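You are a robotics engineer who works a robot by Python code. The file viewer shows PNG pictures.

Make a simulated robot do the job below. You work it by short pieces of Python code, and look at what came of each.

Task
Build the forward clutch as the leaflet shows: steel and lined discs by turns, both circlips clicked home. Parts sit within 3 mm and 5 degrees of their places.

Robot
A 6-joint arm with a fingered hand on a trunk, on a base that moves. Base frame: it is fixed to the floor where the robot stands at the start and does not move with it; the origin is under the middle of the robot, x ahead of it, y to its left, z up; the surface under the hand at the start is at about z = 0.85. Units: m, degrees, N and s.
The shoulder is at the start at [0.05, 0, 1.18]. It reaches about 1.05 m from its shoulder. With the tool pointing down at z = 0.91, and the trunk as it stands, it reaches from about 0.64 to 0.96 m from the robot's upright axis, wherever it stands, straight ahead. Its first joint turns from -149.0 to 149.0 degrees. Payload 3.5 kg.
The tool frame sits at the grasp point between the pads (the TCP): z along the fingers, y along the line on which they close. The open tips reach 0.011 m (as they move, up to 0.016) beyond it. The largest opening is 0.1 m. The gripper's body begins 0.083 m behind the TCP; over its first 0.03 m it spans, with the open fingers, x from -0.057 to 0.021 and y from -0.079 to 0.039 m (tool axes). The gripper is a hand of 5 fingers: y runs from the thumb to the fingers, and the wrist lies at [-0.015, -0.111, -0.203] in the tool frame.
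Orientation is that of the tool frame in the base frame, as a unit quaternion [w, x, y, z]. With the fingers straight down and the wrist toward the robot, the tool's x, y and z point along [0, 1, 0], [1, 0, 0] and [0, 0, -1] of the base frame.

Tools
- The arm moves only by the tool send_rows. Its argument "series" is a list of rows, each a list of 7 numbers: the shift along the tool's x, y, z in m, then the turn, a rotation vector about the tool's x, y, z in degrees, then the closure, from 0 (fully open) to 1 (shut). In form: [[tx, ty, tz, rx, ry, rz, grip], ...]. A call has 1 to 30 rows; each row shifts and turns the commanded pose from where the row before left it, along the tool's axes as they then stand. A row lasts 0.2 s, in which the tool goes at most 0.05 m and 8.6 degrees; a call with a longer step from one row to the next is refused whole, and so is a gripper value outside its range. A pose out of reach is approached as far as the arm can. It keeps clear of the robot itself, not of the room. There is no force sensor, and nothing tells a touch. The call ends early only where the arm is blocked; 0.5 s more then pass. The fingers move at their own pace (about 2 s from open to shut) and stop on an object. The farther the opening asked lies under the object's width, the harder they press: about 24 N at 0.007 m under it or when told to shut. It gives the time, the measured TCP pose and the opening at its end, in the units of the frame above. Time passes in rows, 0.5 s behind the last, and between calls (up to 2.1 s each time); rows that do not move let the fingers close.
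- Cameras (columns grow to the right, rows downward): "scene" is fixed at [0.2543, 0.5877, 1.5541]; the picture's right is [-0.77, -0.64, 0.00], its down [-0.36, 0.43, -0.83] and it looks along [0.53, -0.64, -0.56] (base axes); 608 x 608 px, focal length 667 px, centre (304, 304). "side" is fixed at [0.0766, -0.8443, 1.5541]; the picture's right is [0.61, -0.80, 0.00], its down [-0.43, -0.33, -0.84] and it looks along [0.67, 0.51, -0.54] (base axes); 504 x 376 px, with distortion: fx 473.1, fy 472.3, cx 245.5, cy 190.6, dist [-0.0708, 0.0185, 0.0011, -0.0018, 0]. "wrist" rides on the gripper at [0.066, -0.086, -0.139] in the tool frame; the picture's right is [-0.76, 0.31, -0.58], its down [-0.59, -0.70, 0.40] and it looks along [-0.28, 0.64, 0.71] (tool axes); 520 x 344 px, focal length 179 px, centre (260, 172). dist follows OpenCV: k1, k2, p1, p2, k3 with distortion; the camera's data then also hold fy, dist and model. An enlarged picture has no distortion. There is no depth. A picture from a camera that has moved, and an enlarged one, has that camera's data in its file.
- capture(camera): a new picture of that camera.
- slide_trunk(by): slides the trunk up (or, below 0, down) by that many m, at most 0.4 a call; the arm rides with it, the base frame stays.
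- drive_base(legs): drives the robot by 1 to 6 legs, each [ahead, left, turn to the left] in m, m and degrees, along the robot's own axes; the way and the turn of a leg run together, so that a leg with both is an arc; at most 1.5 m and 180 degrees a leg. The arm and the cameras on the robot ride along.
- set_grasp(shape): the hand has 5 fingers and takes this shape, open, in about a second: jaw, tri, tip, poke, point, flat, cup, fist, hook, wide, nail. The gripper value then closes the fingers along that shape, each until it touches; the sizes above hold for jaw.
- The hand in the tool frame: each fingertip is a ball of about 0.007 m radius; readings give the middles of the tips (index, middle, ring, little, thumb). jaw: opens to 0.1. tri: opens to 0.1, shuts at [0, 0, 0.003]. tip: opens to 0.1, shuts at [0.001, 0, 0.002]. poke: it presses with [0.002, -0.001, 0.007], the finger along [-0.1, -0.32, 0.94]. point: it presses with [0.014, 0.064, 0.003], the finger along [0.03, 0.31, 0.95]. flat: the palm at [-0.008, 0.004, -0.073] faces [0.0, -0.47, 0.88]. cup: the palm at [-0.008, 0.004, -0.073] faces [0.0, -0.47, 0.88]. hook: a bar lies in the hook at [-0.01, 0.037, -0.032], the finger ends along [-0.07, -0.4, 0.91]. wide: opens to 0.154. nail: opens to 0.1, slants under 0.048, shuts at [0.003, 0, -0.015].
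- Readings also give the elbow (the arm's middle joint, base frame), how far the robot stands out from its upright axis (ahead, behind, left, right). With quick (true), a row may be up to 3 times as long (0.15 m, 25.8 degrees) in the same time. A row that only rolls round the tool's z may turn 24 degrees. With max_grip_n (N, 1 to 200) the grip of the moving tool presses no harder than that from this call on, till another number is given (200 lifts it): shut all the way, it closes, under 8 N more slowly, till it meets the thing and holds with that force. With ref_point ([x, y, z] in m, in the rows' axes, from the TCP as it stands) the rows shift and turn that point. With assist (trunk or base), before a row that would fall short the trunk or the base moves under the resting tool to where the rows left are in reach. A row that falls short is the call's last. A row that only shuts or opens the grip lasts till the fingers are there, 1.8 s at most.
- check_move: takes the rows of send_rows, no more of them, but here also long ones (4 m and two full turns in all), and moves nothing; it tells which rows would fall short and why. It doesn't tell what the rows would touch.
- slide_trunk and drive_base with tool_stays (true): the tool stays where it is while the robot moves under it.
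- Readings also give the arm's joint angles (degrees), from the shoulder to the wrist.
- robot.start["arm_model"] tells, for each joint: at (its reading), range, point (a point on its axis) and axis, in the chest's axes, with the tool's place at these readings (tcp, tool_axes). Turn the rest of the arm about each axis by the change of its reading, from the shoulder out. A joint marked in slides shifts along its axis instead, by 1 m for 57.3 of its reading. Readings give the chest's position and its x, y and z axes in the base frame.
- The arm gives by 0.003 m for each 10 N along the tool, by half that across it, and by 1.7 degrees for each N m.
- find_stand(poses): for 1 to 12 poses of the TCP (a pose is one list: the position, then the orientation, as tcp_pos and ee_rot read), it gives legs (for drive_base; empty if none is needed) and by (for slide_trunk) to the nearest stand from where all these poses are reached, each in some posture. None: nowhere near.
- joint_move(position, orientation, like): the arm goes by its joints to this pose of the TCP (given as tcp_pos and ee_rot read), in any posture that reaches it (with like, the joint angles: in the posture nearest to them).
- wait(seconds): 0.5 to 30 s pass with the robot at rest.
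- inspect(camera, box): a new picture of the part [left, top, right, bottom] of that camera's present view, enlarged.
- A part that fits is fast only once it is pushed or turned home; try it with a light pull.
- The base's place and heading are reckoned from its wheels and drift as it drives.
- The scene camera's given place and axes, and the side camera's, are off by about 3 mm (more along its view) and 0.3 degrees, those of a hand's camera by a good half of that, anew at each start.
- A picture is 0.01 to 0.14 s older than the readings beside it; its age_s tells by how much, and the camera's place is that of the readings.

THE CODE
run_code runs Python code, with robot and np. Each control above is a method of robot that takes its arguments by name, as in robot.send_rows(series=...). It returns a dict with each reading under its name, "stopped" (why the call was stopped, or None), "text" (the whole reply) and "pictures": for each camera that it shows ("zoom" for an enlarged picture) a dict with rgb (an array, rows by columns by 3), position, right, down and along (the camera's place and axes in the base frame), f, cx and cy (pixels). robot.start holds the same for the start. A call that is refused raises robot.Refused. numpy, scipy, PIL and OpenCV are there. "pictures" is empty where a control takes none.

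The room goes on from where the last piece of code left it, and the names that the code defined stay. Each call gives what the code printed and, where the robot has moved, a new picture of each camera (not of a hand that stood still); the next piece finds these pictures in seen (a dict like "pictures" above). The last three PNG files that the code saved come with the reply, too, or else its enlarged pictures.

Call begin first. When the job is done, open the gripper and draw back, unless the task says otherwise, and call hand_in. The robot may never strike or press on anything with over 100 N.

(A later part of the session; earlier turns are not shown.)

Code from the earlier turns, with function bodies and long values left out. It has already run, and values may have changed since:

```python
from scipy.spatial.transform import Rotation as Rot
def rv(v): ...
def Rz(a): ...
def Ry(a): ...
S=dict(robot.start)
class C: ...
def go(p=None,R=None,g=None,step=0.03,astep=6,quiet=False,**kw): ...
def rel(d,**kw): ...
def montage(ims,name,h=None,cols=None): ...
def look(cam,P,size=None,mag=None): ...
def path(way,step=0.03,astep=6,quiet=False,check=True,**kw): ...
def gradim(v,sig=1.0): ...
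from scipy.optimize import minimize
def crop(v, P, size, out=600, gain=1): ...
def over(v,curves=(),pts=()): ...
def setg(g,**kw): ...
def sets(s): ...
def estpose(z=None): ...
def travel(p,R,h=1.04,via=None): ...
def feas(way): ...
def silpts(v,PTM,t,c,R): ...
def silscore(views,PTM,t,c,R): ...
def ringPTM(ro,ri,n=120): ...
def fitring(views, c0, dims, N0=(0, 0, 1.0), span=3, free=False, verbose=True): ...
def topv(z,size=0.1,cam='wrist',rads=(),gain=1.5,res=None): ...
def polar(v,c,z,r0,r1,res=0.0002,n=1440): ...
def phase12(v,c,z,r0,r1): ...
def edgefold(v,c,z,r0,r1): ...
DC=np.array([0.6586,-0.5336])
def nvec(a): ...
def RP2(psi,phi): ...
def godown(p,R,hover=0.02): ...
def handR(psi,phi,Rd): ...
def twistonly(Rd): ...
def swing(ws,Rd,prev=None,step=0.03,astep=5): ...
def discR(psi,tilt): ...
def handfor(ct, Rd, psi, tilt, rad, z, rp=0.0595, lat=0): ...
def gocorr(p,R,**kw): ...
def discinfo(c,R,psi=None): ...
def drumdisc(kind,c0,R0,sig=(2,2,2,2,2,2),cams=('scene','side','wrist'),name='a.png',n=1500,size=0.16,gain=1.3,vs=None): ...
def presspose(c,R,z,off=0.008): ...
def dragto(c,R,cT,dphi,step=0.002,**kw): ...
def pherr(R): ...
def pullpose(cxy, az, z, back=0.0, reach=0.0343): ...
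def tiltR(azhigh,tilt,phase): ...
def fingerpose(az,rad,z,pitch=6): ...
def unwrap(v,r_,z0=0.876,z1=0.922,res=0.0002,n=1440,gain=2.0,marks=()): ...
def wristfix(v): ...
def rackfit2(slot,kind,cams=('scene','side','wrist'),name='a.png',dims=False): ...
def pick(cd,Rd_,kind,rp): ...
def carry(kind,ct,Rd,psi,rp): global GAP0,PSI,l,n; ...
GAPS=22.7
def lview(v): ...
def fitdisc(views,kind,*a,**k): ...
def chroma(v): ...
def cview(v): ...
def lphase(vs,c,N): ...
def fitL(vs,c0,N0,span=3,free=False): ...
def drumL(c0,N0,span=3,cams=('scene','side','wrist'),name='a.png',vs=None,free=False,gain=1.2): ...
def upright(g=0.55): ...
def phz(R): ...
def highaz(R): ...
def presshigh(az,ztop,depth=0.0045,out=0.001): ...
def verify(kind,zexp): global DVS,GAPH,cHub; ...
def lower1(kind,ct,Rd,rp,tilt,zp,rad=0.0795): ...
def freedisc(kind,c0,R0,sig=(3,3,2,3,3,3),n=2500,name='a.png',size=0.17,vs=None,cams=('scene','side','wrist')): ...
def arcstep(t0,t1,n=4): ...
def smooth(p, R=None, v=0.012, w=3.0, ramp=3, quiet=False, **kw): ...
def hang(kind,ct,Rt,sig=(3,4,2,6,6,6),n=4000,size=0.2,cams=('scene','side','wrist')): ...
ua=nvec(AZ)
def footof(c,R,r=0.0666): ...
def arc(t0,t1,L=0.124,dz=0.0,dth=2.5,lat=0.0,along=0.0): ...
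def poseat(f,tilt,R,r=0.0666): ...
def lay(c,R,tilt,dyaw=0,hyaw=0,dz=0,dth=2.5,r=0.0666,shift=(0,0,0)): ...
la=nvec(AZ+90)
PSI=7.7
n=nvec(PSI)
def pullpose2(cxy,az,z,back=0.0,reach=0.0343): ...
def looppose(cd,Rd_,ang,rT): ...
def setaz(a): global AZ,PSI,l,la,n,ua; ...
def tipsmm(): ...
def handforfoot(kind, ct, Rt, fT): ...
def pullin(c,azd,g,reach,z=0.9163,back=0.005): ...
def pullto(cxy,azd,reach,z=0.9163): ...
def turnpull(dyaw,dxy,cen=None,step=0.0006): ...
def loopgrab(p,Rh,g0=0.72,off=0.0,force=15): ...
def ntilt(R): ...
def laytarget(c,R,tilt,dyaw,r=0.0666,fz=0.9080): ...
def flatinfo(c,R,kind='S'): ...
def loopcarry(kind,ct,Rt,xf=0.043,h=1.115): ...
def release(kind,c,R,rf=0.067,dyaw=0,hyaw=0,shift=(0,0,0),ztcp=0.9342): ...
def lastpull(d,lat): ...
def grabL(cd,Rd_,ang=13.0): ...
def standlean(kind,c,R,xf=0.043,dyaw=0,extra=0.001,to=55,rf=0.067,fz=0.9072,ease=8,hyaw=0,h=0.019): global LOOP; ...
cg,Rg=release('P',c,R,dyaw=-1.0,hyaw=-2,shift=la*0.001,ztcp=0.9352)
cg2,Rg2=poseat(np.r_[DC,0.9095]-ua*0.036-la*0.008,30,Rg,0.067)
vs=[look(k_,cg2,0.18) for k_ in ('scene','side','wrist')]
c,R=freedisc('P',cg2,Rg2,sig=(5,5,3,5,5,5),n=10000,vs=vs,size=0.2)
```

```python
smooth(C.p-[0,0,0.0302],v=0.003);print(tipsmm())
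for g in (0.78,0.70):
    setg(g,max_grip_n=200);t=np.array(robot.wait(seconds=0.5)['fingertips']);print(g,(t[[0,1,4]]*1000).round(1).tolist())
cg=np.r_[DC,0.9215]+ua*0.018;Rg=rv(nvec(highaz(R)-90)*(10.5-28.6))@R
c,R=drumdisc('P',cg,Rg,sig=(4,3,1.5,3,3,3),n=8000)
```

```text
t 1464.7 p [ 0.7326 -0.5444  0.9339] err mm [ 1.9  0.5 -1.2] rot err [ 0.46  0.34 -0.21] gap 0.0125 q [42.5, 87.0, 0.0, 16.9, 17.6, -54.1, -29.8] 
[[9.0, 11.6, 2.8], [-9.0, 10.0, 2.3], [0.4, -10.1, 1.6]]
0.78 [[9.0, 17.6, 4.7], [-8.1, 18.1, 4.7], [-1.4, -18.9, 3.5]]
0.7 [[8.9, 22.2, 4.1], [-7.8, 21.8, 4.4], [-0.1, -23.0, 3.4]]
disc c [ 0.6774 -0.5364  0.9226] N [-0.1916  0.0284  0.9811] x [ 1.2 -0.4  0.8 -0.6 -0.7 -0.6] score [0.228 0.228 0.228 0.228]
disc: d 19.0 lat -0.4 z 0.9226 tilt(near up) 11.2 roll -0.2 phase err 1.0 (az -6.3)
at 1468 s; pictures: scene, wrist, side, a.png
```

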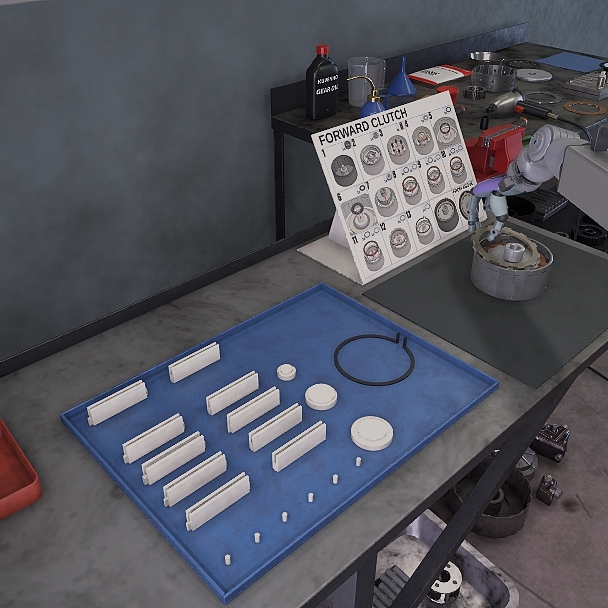

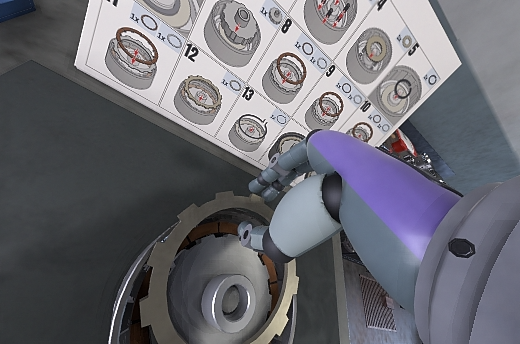

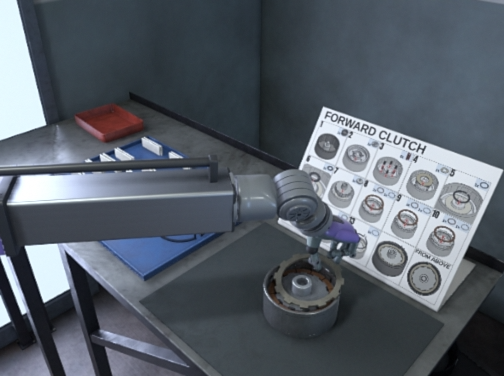

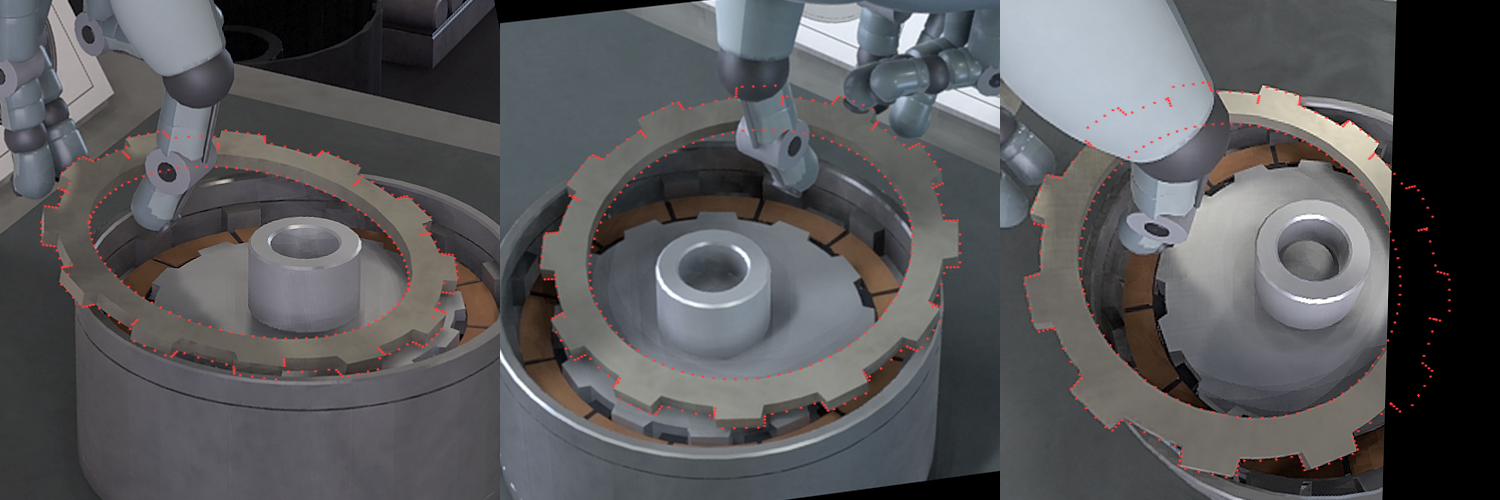

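```python
rel([0,0,0.03],step=0.005,quiet=True)
pullin(c,PSI+pherr(R),0.55,0.0343,z=0.9165)
pullto(DC+n[:2]*0.007,PSI-0.2,0.0343,z=0.9165)
c,R=drumdisc('P',np.r_[DC+n[:2]*0.0075,0.920],Rz(-1)@R,sig=(2,2,3,3,3,2),n=4000)
```

```text
t 1478.7 p [ 0.6349 -0.529   0.9207] err mm [-1.   1.7  0.7] rot err [ 0.45  0.63 -0.29] gap 0.0442 q [36.3, 85.5, 0.0, 13.1, -31.8, -64.8, 61.1] 
disc c [ 0.665  -0.5336  0.9186] N [-0.156   0.0195  0.9876] x [-1.4  0.8 -1.1  0.5  2.2 -0.2] score [0.215 0.214 0.214 0.213]
disc: d 6.3 lat 0.8 z 0.9186 tilt(near up) 9.0 roll 0.0 phase err -0.1 (az -7.4)
at 1479 s; pictures: scene, wrist, side, a.png
```

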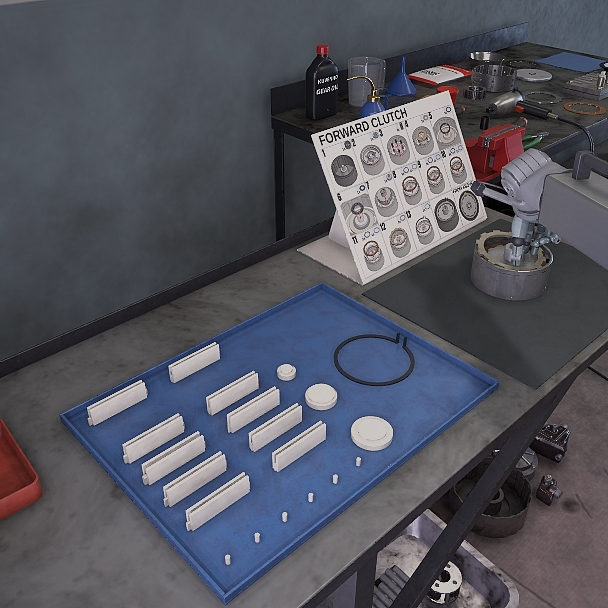

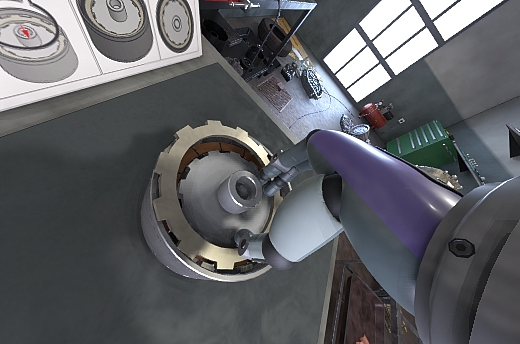

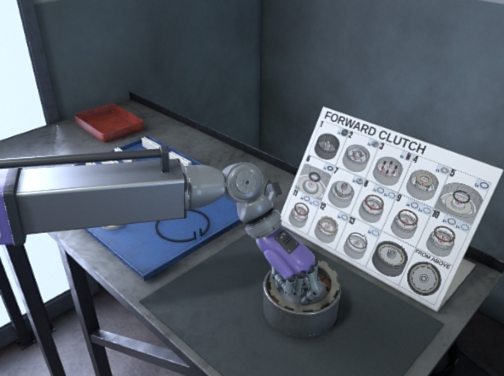

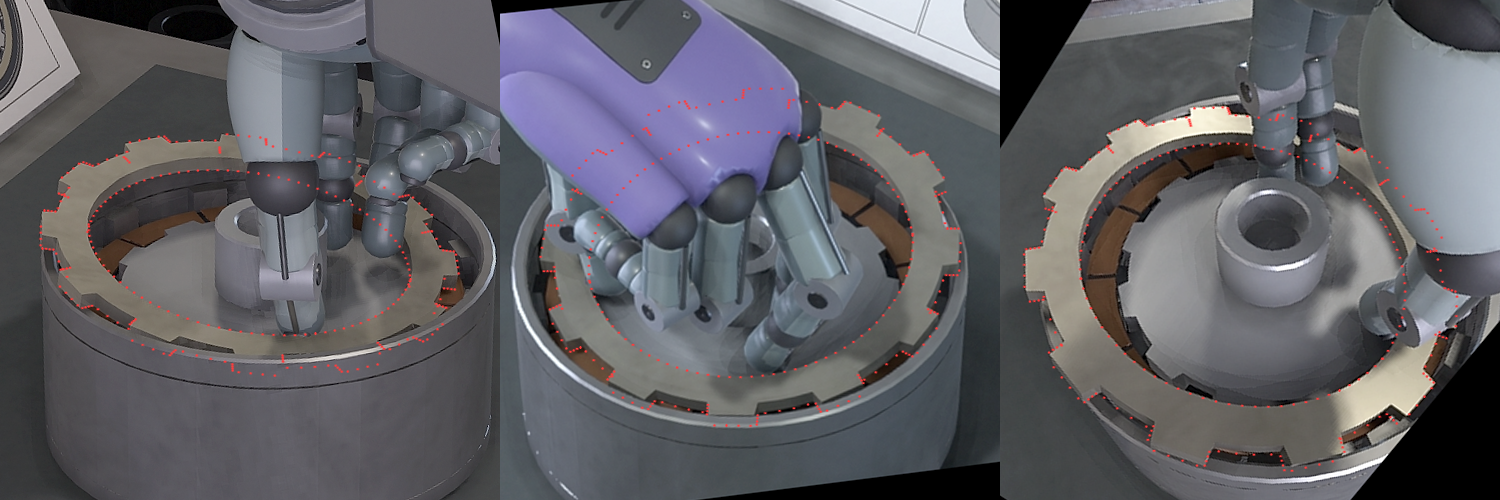

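```python
vs=lastpull(0.0068,0.0008)
c,R=drumdisc('P',np.r_[DC,0.9075],Rz(GAPS-30),sig=(0.6,0.6,3,3,3,1.5),vs=vs,n=4000)
```

```text
t 1480.9 p [ 0.6282 -0.528   0.9216] err mm [-0.9  2.7  1.6] rot err [ 0.33  0.63 -0.29] gap 0.0442 q [36.6, 85.5, 0.0, 12.7, -31.7, -64.6, 60.8] 
disc c [ 0.6585 -0.5332  0.9065] N [ 0.0004 -0.0028  1.    ] x [-0.1  0.4 -1.   0.2  0.  -0.8] score [0.197 0.191 0.191 0.189]
disc: d -0.1 lat 0.4 z 0.9065 tilt(near up) -0.0 roll 0.2 phase err -0.8 (az -8.1)
at 1484 s; pictures: scene, wrist, side, b.png, a.png
```

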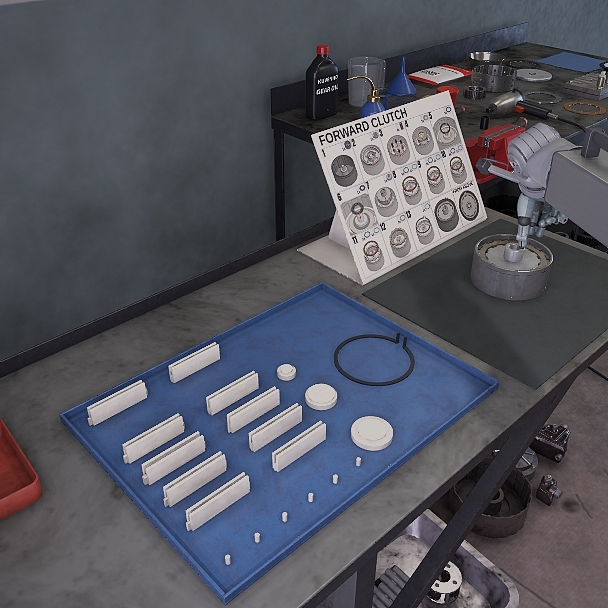

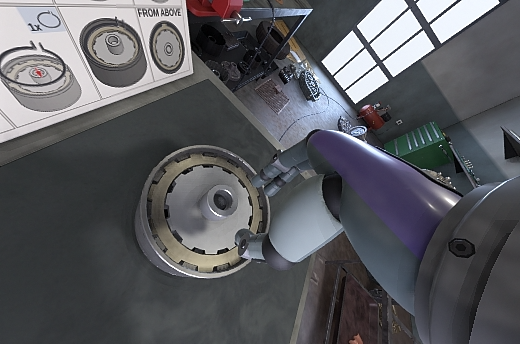

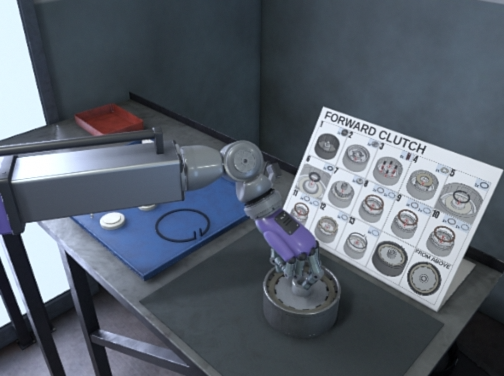

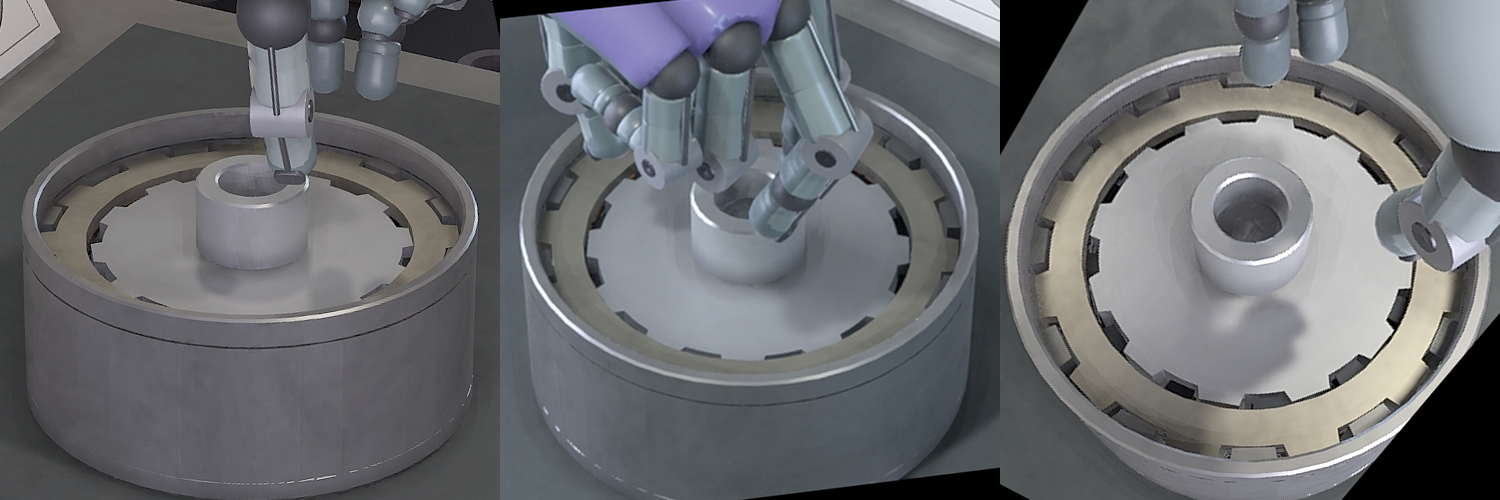

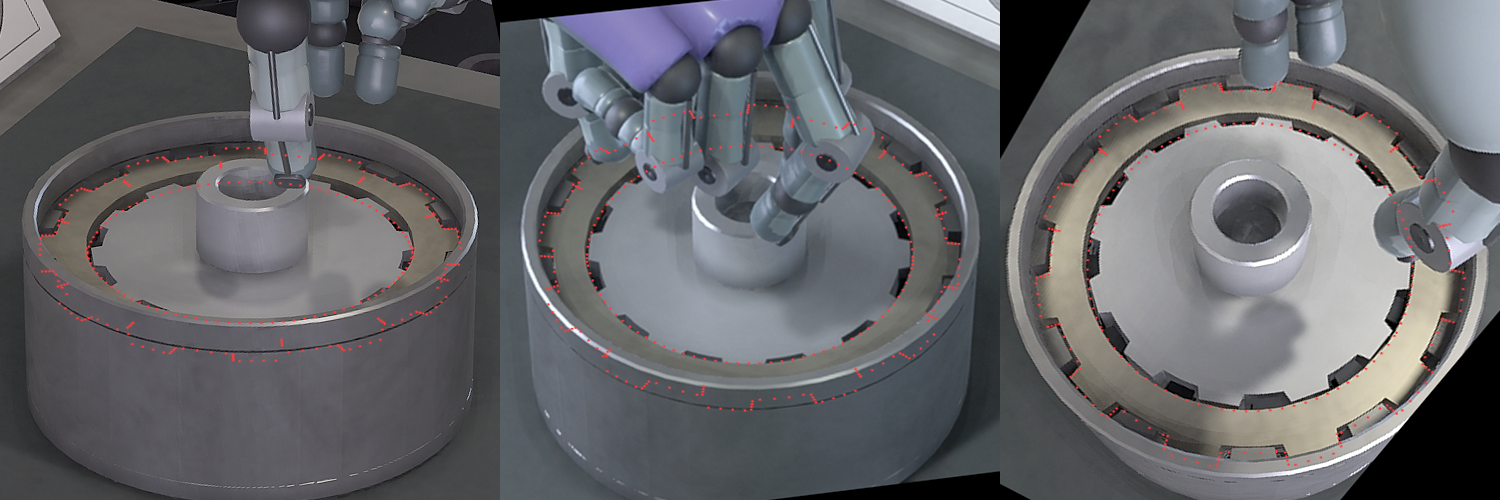

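```python
rel([0,0,0.99-C.p[2]],g=0.6,step=0.02,quiet=True)
travel(np.array([0.707,-0.222,0.95]),RP2(-10,0),h=1.0)
P_=np.array([0.719,-0.155,0.857])
vs=[look(k_,P_,0.18) for k_ in ('scene','side','wrist')]
montage([crop(v,P_,0.18,500,1.3) for v in vs],'a.png')
E_=np.array([0.707,-0.22,0.868])
ve=[look(k_,E_,0.07) for k_ in ('scene','side','wrist')]
montage([crop(v,E_,0.06,500,1.5) for v in ve],'b.png')
```

```text
at 1490 s; pictures: scene, wrist, side, a.png, b.png
```

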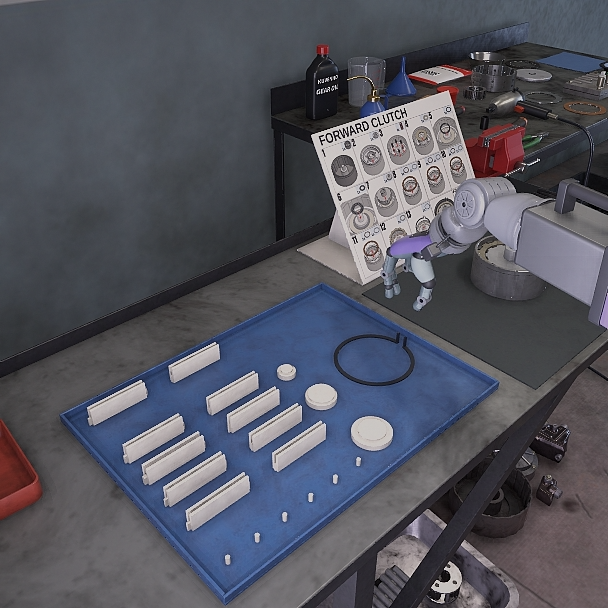

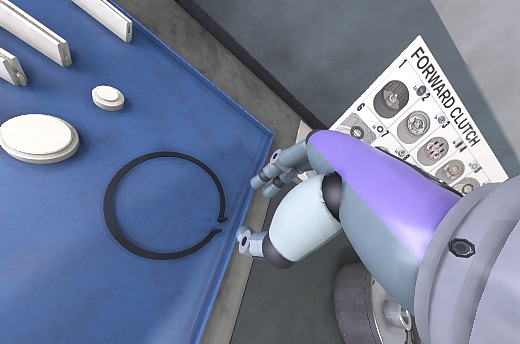

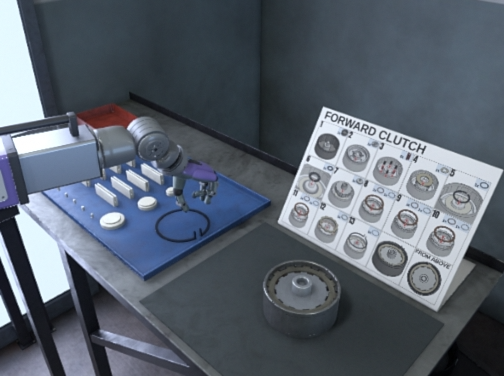

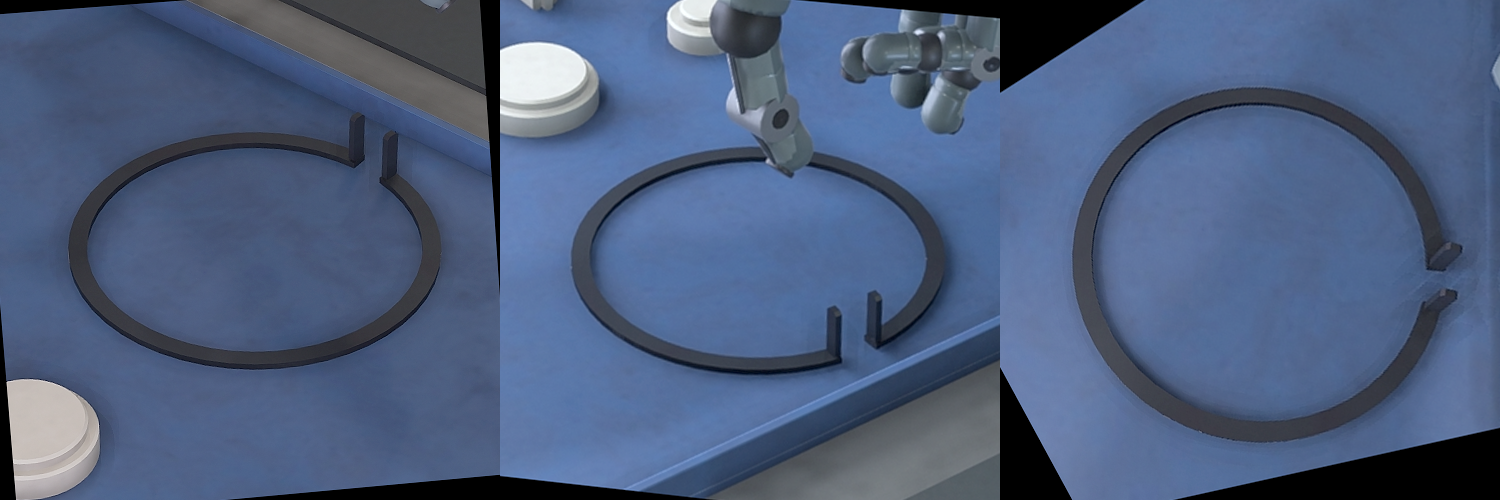

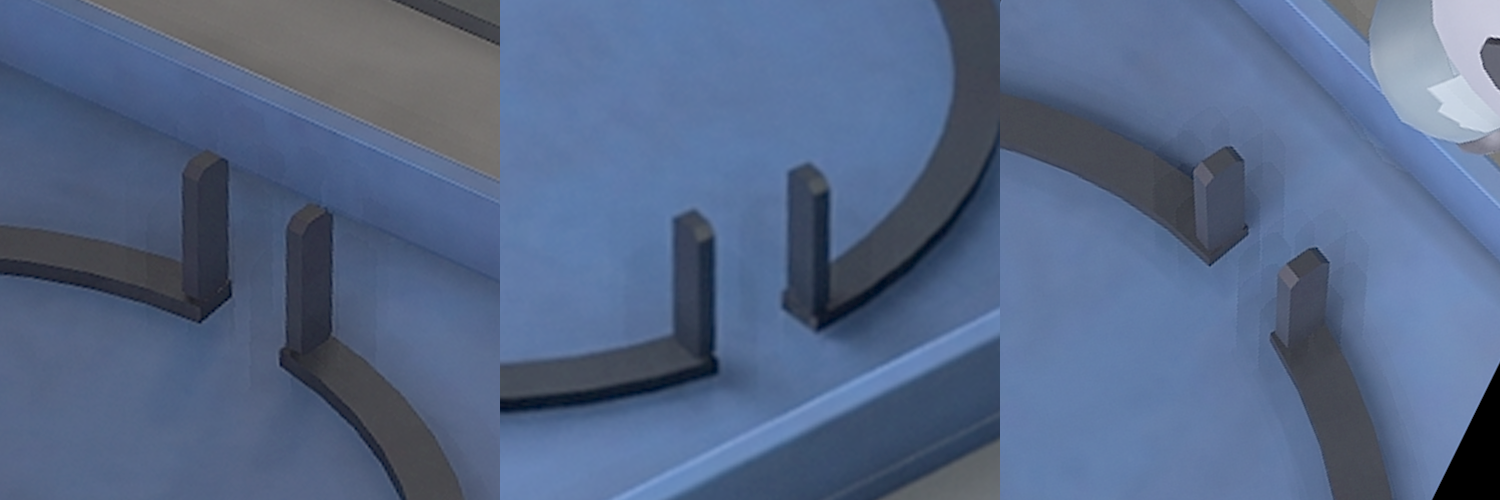

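```python
cc,Nc=fitring(vs,np.array([0.719,-0.155,0.856]),(0.0665,0.0597,0.0025),span=4,free=True)
```

```text
dims [67.2  60.4   2.39] 0.29621104324041414
ring c [ 0.7196 -0.1593  0.8559] N [-0.004  0.002  1.   ] tilt 0.3 score [0.275 0.275 0.275 0.275] off drum [ 61.  374.3]
at 1490 s; pictures: none, as the robot has not moved
```

```python
CCD=dict(ro=0.0672,ri=0.0604,t=0.0024,al=7.0,r0=0.0612,r1=0.0662,h=0.021,te=0.003)
def ccparts(D):
    P,T,M=ringPTM(D['ro'],D['ri'],120);k=np.abs(np.degrees(np.arctan2(P[:,1],P[:,0])))>8
    ring=(P[k],T[k],M[k])
    zs=np.linspace(0.004,D['h']-0.002,12);rs=np.linspace(D['r0']+0.0012,D['r1']-0.0012,4)
    Pe=np.array([[D['r0'],z,0] for z in zs]+[[D['r1'],z,0] for z in zs]+[[r,D['h'],0] for r in rs])
    Te=np.array([[0,1,0]]*24+[[1,0,0]]*4,float);Me=np.array([[-1,0,0]]*12+[[1,0,0]]*12+[[0,1,0]]*4,float)
    ears=[Rz(s*D['al'])@np.array([[1,0,0],[0,0,-1],[0,1,0.]]) for s in(-1,1)]
    return ring,(Pe,Te,Me),ears
def ccscore(vs,parts,D,c,R,we=0.25):
    ring,ear,ears=parts
    return (1-we)*silscore(vs,ring,D['t'],c,R)+we*np.mean([silscore(vs,ear,D['te'],c,R@E) for E in ears])
def ccpts(v,c,R,D=None):
    D=D or CCD;ring,ear,ears=ccparts(D)
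    return np.vstack([silpts(v,ring,D['t'],c,R)[0]]+[silpts(v,ear,D['te'],c,R@E)[0] for E in ears])
keys=['al','r0','r1','h','te']
def mkD(y):
    D=dict(CCD)
    for k_,v_ in zip(keys,y[1:]): D[k_]=CCD[k_]+(v_ if k_=='al' else v_*1e-3)
    return D
cc=np.array([0.7196,-0.1593,0.8559])
def fe(y):
    D=mkD(y);return -ccscore(ve,ccparts(D),D,cc,Rz(-100+y[0]),we=1)
best=[]
for a0 in np.arange(-10,10.1,1.0): best.append((fe(np.r_[a0,0,0,0,0,0]),a0))
print(sorted(best)[:4])
y=np.r_[sorted(best)[0][1],0,0,0,0,0]
for it in range(4): y=minimize(fe,y,method='Nelder-Mead',options=dict(initial_simplex=y+np.vstack([np.zeros(6),np.eye(6)*.6]),xatol=.02,fatol=2e-5)).x
print(y,mkD(y),-fe(y))
Rc=Rz(-100+y[0])
montage([over(crop(v,E_,0.06,500,1.5),[ccpts(v,cc,Rc,mkD(y))]) for v in ve],'b.png')
```

```text
Traceback (most recent call last):
  File "code309", line 23, in fe
    D=mkD(y);return -ccscore(ve,ccparts(D),D,cc,Rz(-100+y[0]),we=1)
                     ~~~~~~~^^^^^^^^^^^^^^^^^^^^^^^^^^^^^^^^^^^^^^^
  File "code309", line 12, in ccscore
    return (1-we)*silscore(vs,ring,D['t'],c,R)+we*np.mean([silscore(vs,ear,D['te'],c,R@E) for E in ears])
                  ~~~~~~~~^^^^^^^^^^^^^^^^^^^^
  File "code104", line 15, in silscore
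    def silscore(views,PTM,t,c,R): return np.mean([edgescore([v],*silpts(v,PTM,t,c,R)) for v in views])
                                                   ~~~~~~~~~^^^^^^^^^^^^^^^^^^^^^^^^^^
  File "code27", line 8, in edgescore
    s+=np.sqrt(np.abs(np.clip(g,-.1,.1).reshape(-1,4).mean(1))).mean()
                      ~~~~~~~~~~~~~~~~~~~~~~~~~^^^^^^
ValueError: cannot reshape array of size 230 into shape (4)
at 1490 s; pictures: none, as the robot has not moved
```

```python
def ccparts(D):
    th=np.radians(np.linspace(9,351,112));e=np.stack([np.cos(th),np.sin(th),0*th],-1);t=np.stack([-np.sin(th),np.cos(th),0*th],-1)
    ring=(np.vstack([e*D['ro'],e*D['ri']]),np.vstack([t,t]),np.vstack([e,-e]))
    zs=np.linspace(0.004,D['h']-0.002,12);rs=np.linspace(D['r0']+0.0012,D['r1']-0.0012,4)
    Pe=np.array([[D['r0'],z,0] for z in zs]+[[D['r1'],z,0] for z in zs]+[[r,D['h'],0] for r in rs])
    Te=np.array([[0,1,0]]*24+[[1,0,0]]*4,float);Me=np.array([[-1,0,0]]*12+[[1,0,0]]*12+[[0,1,0]]*4,float)
    ears=[Rz(s*D['al'])@np.array([[1,0,0],[0,0,-1],[0,1,0.]]) for s in(-1,1)]
    return ring,(Pe,Te,Me),ears
best=[]
for a0 in np.arange(-10,10.1,0.5): best.append((fe(np.r_[a0,0,0,0,0,0]),a0))
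print(sorted(best)[:4])
y=np.r_[sorted(best)[0][1],0,0,0,0,0]
for it in range(4): y=minimize(fe,y,method='Nelder-Mead',options=dict(initial_simplex=y+np.vstack([np.zeros(6),np.eye(6)*.6]),xatol=.02,fatol=2e-5)).x
print(y,mkD(y),-fe(y))
Rc=Rz(-100+y[0])
montage([over(crop(v,E_,0.06,500,1.5),[ccpts(v,cc,Rc,mkD(y))]) for v in ve],'b.png')
```

```text
[(np.float64(-0.23633419820467078), np.float64(-2.0)), (np.float64(-0.225056019396854), np.float64(-2.5)), (np.float64(-0.19924074822531324), np.float64(-3.0)), (np.float64(-0.19843088735408987), np.float64(-1.5))]
[-2.0983  0.4711 -0.0245  0.0762 -0.1682  0.2215] {'ro': 0.0672, 'ri': 0.0604, 't': 0.0024, 'al': np.float64(7.47106325463977), 'r0': np.float64(0.06117547705073568), 'r1': np.float64(0.06627617418386066), 'h': np.float64(0.02083179258783047), 'te': np.float64(0.0032215385482559982)} 0.2916027433313031
at 1490 s; pictures: b.png
```

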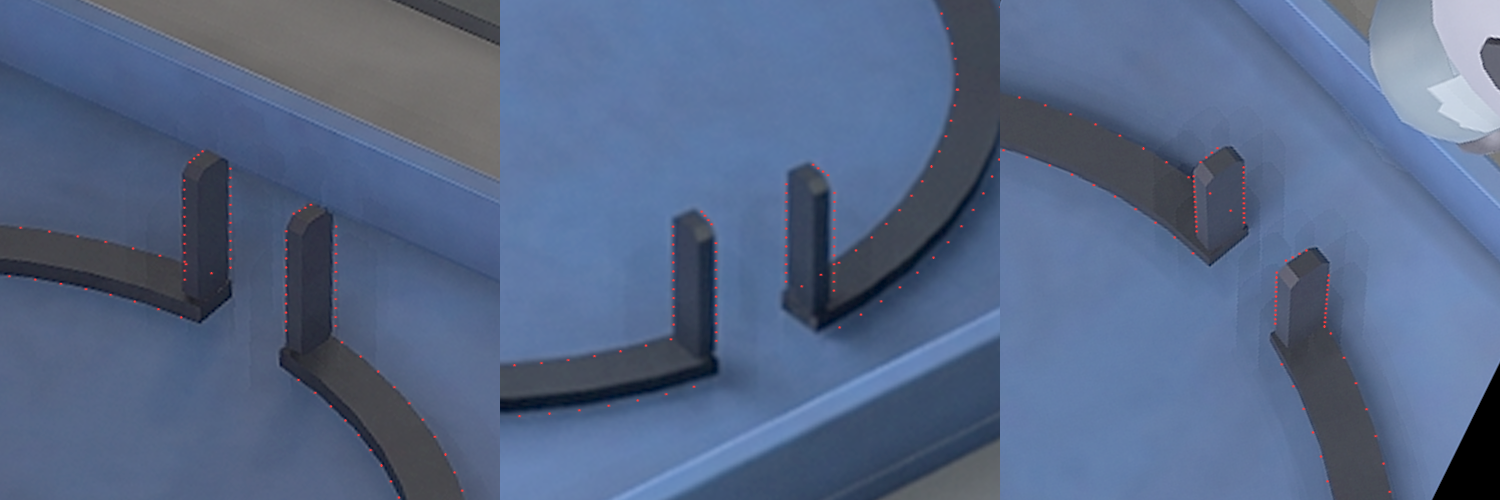

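```python
CCD=mkD(y);EAZ=-102.1
def RH(earaz,lean): return RP2(earaz+90,0)@Ry(lean)
print(RH(-7.3,30)[:,2],RH(-7.3,-30)[:,2])
for lean in (-25,-35,-45,-55):
    R1=RH(-7.3,lean);Rm=RH(-55,lean*0.6)
    pa=np.r_[DC,1.05]-nvec(-7.3)*0.06;pb=np.r_[DC,0.93]+nvec(-7.3)*0.064
    print(lean,feas([(np.array([0.71,-0.22,1.02]),RH(-102,0)),(np.array([0.70,-0.35,1.04]),Rm),(pa,R1),((pa+pb)/2+[0,0,0.03],R1),(pb,R1)]))
print([ (j['range'],j['at']) for j in robot.start['arm_model']['joints']] if 'joints' in robot.start['arm_model'] else robot.start['arm_model'])
```

```text
[-0.4959  0.0635 -0.866 ] [ 0.4959 -0.0635 -0.866 ]
-25 row 10, 11, 12 (row 10: joint 3 at its end (1 is at the shoulder); short by 0.012 m and 0.0 degrees; no clear posture reaches the last pose from here; it does with the base 0.2 m ahead and 0.0 to the left; with assist the robot looks for a place from which the rows are in reach)
-35 row 11, 12 (row 11: joint 3 at its end (1 is at the shoulder); short by 0.01 m and 0.0 degrees; no clear posture reaches the last pose from here; it does with the base 0.071 m ahead and -0.071 to the left; it does with the tool turned by [-20.0, -19.0, -12.0] degrees about the base axes; with assist the robot looks for a place from which the rows are in reach)
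-45 row 12 (row 12: joint 3 at its end (1 is at the shoulder); short by 0.023 m and 0.0 degrees; no clear posture reaches the last pose from here; it does with the base 0.0 m ahead and -0.1 to the left; it does with the tool turned by [-21.0, 3.0, -21.0] degrees about the base axes; with assist the robot looks for a place from which the rows are in reach)
-55 ok
{'at': [30.65, 107.44, 0.0, 8.86, 18.49, -75.24, -30.19], 'range': [[-147.0, 147.0], [38.0, 138.0], [0.0, 0.0], [0.0, 19.0], [-164.0, 164.0], [-115.0, 115.0], [-172.0, 172.0]], 'point': [[0.0493, 0.0001, -0.1296], [0.0492, 0.0001, 0.0004], [0.3446, -0.175, 0.1084], [0.4879, -0.26, 0.1609], [0.4879, -0.26, 0.1609], [0.5699, -0.3086, 0.1909], [0.6091, -0.3086, 0.139]], 'axis': [[0.0007, -0.0001, -1.0], [-0.5098, -0.8603, -0.0003], [0.0, 0.0, 0.0], [0.8205, -0.4864, 0.3002], [0.8205, -0.4864, 0.3002], [-0.4015, -0.8643, -0.3029], [0.6024, -0.0002, -0.7982]], 'slides': [False, False, False, True, False, False, False], 'tcp': [0.6813, -0.2937, -0.012], 'tool_axes': [[0.0002, 1.0, -0.0001], [1.0, -0.0002, 0.0007], [0.0007, -0.0001, -1.0]]}
at 1490 s; pictures: scene, wrist, side
```

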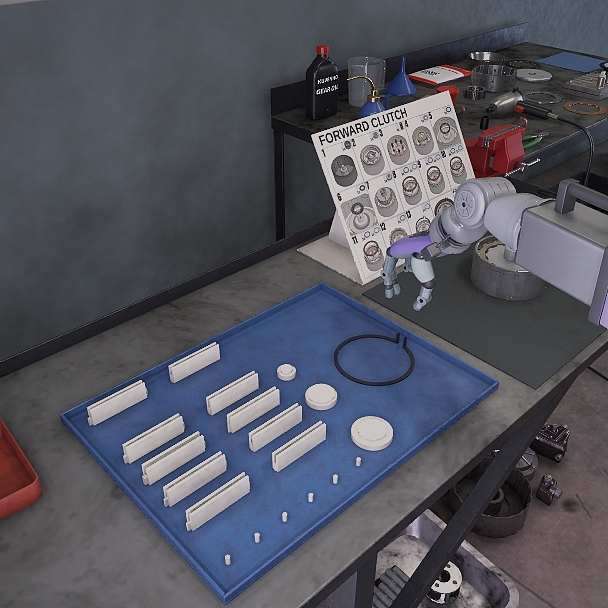

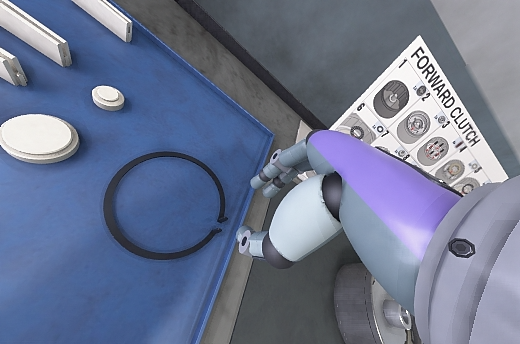

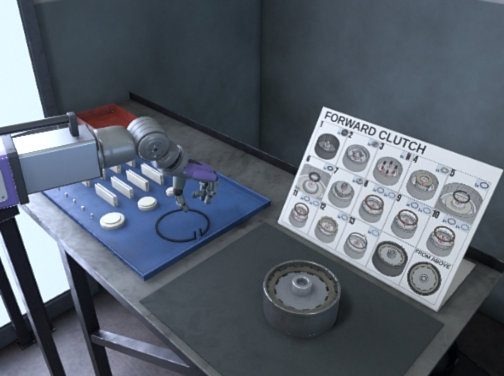

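```python
def earpt(c,az,h=0.0145): return c+nvec(az)*0.0632+[0,0,h]
pe_=earpt(cc,EAZ)
print('flip',feas([(pe_+[0,0,0.08],RP2(a,0)) for a in (-60,-110,-150,-192)]+[(pe_,RP2(-192,0))]))
print('turn',feas([(earpt(cc,a),RP2(a+90,0)) for a in (-102,-80,-55,-30,-7.3)]))
print('regrasp',feas([(earpt(cc,-7.3)+[0,0,0.05],RP2(-50,0)),(earpt(cc,-7.3),RP2(-97.3,0)),(earpt(cc,-7.3)+[-0.12,0,0.13],RP2(-97.3,0)),(np.r_[DC,1.05]-nvec(-7.3)*0.06,RP2(-97.3,0)),(np.r_[DC,0.93]+nvec(-7.3)*0.064,RP2(-97.3,0))]))
t=sets('tip');print((t*1000).round(1).tolist())
for g in (0.6,0.7,0.8):
    print(g,(setg(g,max_grip_n=200)*1000).round(1).tolist(),S['finger_gap'])
```

```text
flip row 12, 13, 14, 15 (row 12: joint 5 at its end (1 is at the shoulder); short by 0.001 m and 14.0 degrees; no clear posture reaches the last pose from here; it does with the base 0.3 m ahead and 0.0 to the left; it does with the tool turned by [-25.0, -16.0, 0.0] degrees about the base axes; with assist the robot looks for a place from which the rows are in reach)
turn ok
regrasp ok
[[0.7, 55.6, -0.7], [-8.2, -9.9, -27.0], [-23.1, -17.2, -40.9], [-33.0, -15.4, -48.2], [0.0, -56.6, 2.8]]
0.6 [[0.4, 25.7, 4.3], [-8.4, -12.1, -31.8], [-24.0, -17.0, -40.3], [-33.2, -16.1, -48.8], [0.0, -26.9, 3.2]] 0.0372
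0.7 [[-0.6, 22.0, 3.8], [-8.4, -12.1, -31.8], [-24.0, -17.0, -40.3], [-33.9, -15.9, -49.2], [0.7, -22.8, 3.2]] 0.0308
0.8 [[0.0, 15.6, 3.1], [-8.6, -11.6, -33.3], [-24.0, -17.0, -40.3], [-32.6, -16.2, -49.1], [0.2, -17.2, 1.6]] 0.0192
at 1495 s; pictures: scene, wrist, side
```

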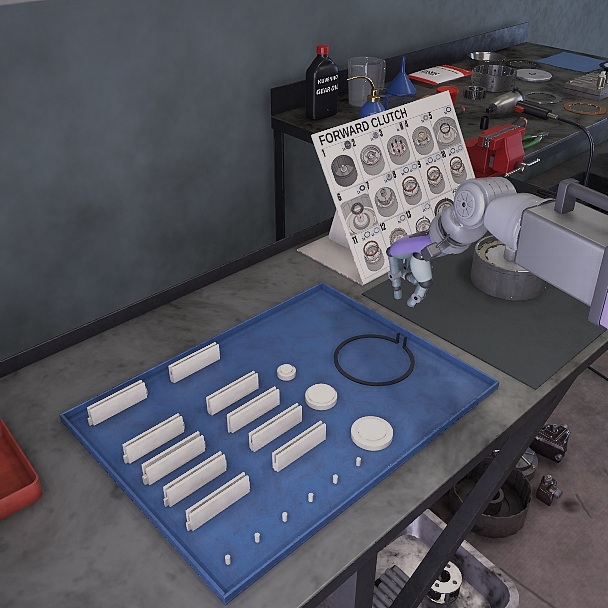

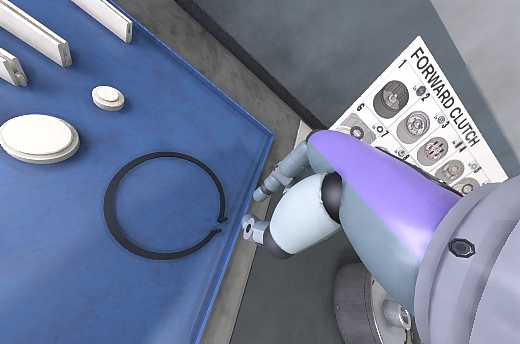

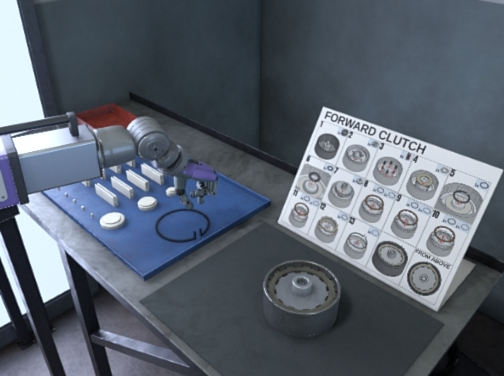

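```python
def ccfit(c0,R0,sig=(2,2,2,2,2,2),n=2500,vs=None,cams=('scene','side','wrist'),name='a.png',size=0.18,gain=1.5,we=0.2,verbose=True):
    c0=np.array(c0);vs=vs or [look(k_,c0,0.17) for k_ in cams];parts=ccparts(CCD);sig=np.array(sig,float)
    def mk(x): return c0+R0@x[:3]*1e-3,R0@Rot.from_rotvec(x[3:]/60).as_matrix()
    def f(x,vv): return -ccscore(vv,parts,CCD,*mk(x),we=we)+2e-4*np.sum((x/sig)**2)
    blur=[]
    for v in vs:
        b={k_:v[k_] for k_ in v if k_ not in('gx','gy')};gradim(b,v['f']*0.001/np.linalg.norm(c0-v['position']));b['gx']*=2;b['gy']*=2;blur.append(b)
    Xs=np.random.default_rng(1).normal(size=(n,6))*sig;Xs[0]=0;sc=np.array([f(x,blur) for x in Xs]);best=[]
    for i in np.argsort(sc)[:8]:
        x=minimize(f,Xs[i],args=(blur,),method='Nelder-Mead',options=dict(initial_simplex=Xs[i]+np.vstack([np.zeros(6),np.diag(np.minimum(sig,1.2))]),xatol=.1,fatol=3e-4)).x
        s=minimize(f,x,args=(vs,),method='Nelder-Mead',options=dict(initial_simplex=x+np.vstack([np.zeros(6),np.diag(np.minimum(sig,.6))]),xatol=.04,fatol=1e-4));best.append((s.fun,s.x))
    best.sort(key=lambda b:b[0]);c,R=mk(best[0][1])
    montage([over(crop(v,c,size,500,gain),[ccpts(v,c,R)]) for v in vs],name)
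    if verbose: print('cc',c.round(4),'ear az %.1f rise %.1f roll %.1f'%(np.degrees(np.arctan2(-R[0,1],R[1,1])),np.degrees(np.arctan2(R[2,0],R[2,2])),np.degrees(np.arcsin(R[2,1]))),'x',best[0][1].round(1),'score',np.round([-b[0] for b in best[:3]],3),'off drum',((c[:2]-DC)*1000).round(1))
    return c,R
def earviews(E,name='b.png',size=0.06):
    ve=[look(k_,E,0.07) for k_ in ('scene','side','wrist')];montage([crop(v,E,size,500,1.5) for v in ve],name)
TIP=np.array([0,-0.0007,0.003])
def tipsin(c,R):
    pe,Re=estpose();T=pe+np.array(S['fingertips'])[[0,4]]@Re.T;print('tips in ring frame',(((T-c)@R)*1000).round(1).tolist(),'gap',S['finger_gap'])
setg(0.62)
Rh=RP2(EAZ+90,0);p=cc+Rz(EAZ)@[0.0637,0,0.015]-Rh@TIP
go(p+[0,0,0.03],Rh,step=0.012,quiet=True);gocorr(p+[0,0,0.006],Rh,step=0.006,quiet=True);gocorr(p,Rh,step=0.002)
tipsin(cc,Rz(EAZ))
setg(0.78,max_grip_n=12);tipsin(cc,Rz(EAZ))
earviews(p)
```

```text
t 1500.0 p [ 0.7057 -0.2203  0.8754] err mm [-0.8  2.7  3.3] rot err [ 0.41  0.26 -0.17] gap 0.0397 q [21.4, 80.1, 0.0, 6.5, 8.1, -43.8, -13.2] 
tips in ring frame [[64.1, 26.9, 13.3], [64.4, -26.9, 14.9]] gap 0.0397
tips in ring frame [[63.1, 13.8, 14.9], [64.1, -15.7, 15.7]] gap 0.0167
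at 1502 s; pictures: scene, wrist, side, b.png
```

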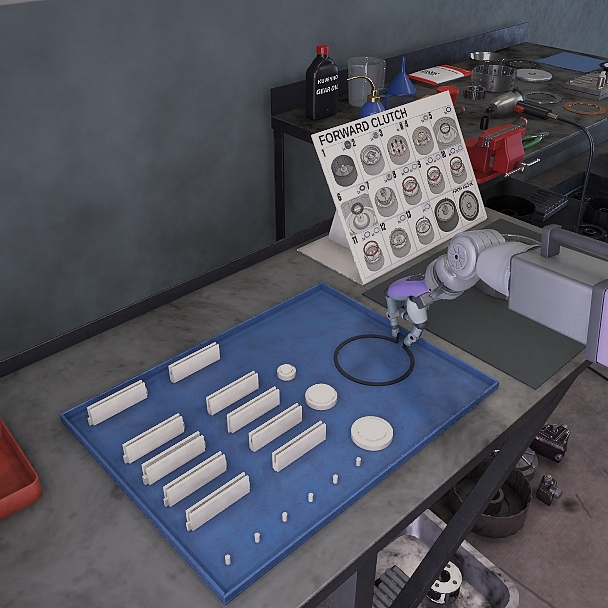

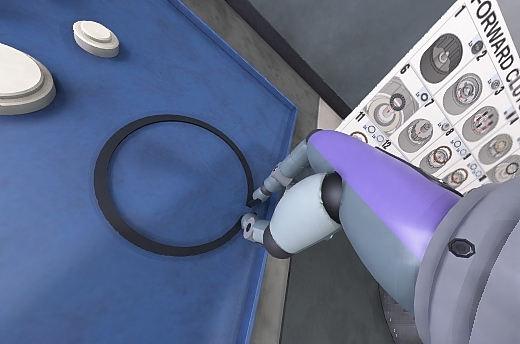

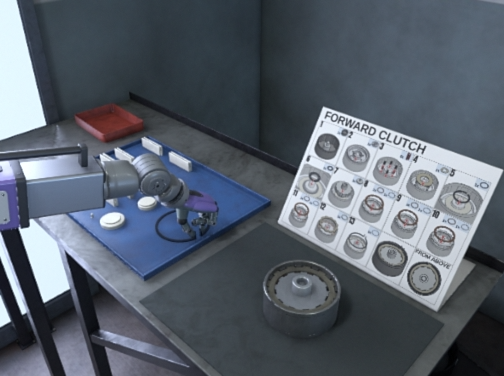

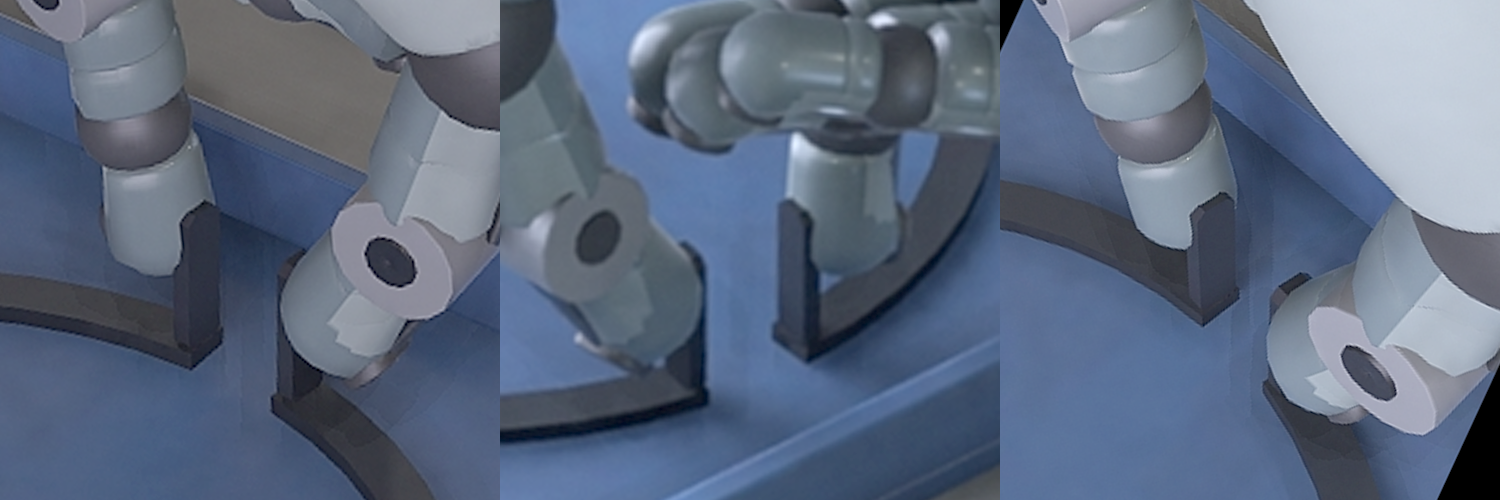

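```python
setg(0.9,max_grip_n=12);tipsin(cc,Rz(EAZ))
rel([0,0,0.002],step=0.001,quiet=True)
def spin(cen,da,w=3.0):
    m=int(np.ceil(abs(da)/w));wts=np.convolve(np.ones(m),np.ones(3));s=np.cumsum(wts)/wts.sum();p0,R0=C.p.copy(),C.R.copy();cen=np.r_[cen[:2],0]
    path([(cen+Rz(da*k)@(p0-cen),Rz(da*k)@R0,C.g) for k in s],step=0.03,astep=8)
spin(cc,47.4)
c,R=ccfit(cc+[0,0,0.001],Rz(EAZ+47.4),sig=(2,2,1,1,1,3));tipsin(c,R)
```

```text
tips in ring frame [[63.0, 13.7, 14.9], [63.7, -14.6, 15.7]] gap 0.0179
t 1507.5 p [ 0.7588 -0.2097  0.8748] err mm [1.2 2.4 0.7] rot err [ 0.24  0.41 -0.16] gap 0.0136 q [24.7, 81.7, 0.0, 12.4, 35.1, -65.6, -70.2] 
cc [ 0.7227 -0.1578  0.8565] ear az -55.8 rise 0.5 roll 0.2 x [ 0.6  3.4 -0.4  0.2 -0.5 -1.2] score [0.26 0.26 0.26] off drum [ 64.1 375.8]
tips in ring frame [[63.0, 13.1, 14.7], [63.9, -14.7, 15.9]] gap 0.0136
at 1508 s; pictures: scene, wrist, side, a.png
```

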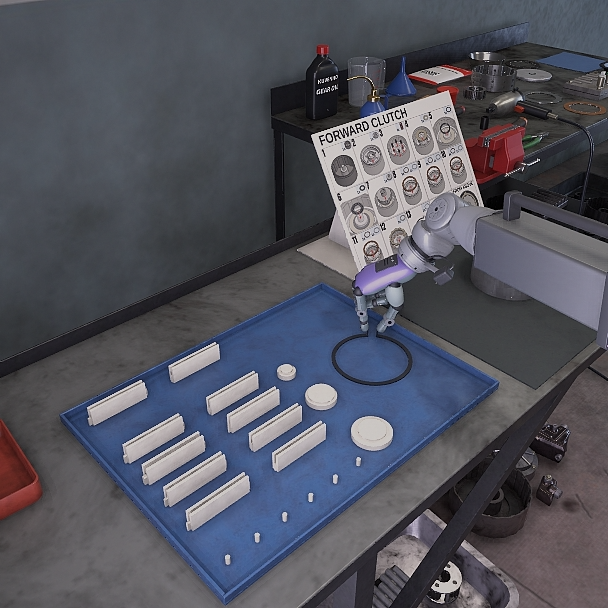

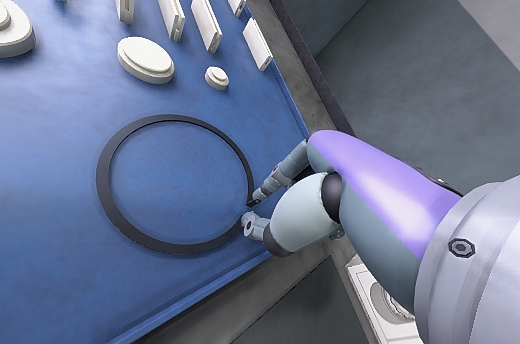

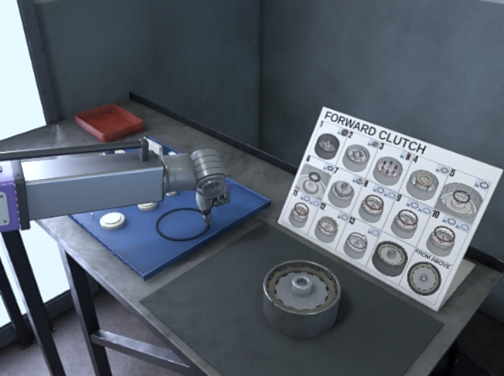

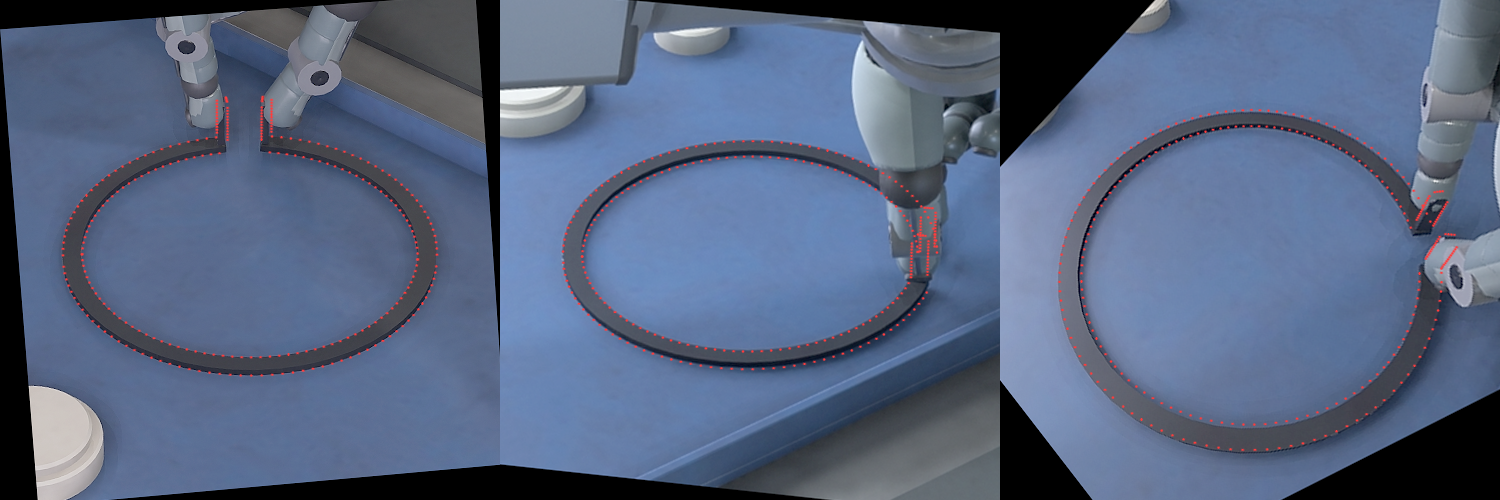

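```python
spin(c,48)
rel([0,0,-0.001],step=0.001,quiet=True)
setg(0.62,max_grip_n=200)
rel([0,0,0.05],step=0.008,quiet=True)
c,R=ccfit(c-[0,0,0.0005],Rz(-8),sig=(2,2,1,1,1,3))
```

```text
t 1511.6 p [ 0.7882 -0.1676  0.8775] err mm [1.8 0.6 3.4] rot err [ 0.25  0.39 -0.38] gap 0.0139 q [20.8, 82.7, 0.0, 18.1, 36.2, -92.5, -105.4] 
cc [ 0.7249 -0.1603  0.8561] ear az -5.4 rise -0.1 roll 0.0 x [ 2.4 -2.2  0.1  0.   0.2  2.8] score [0.285 0.285 0.285] off drum [ 66.3 373.3]
at 1516 s; pictures: scene, wrist, side, a.png
```

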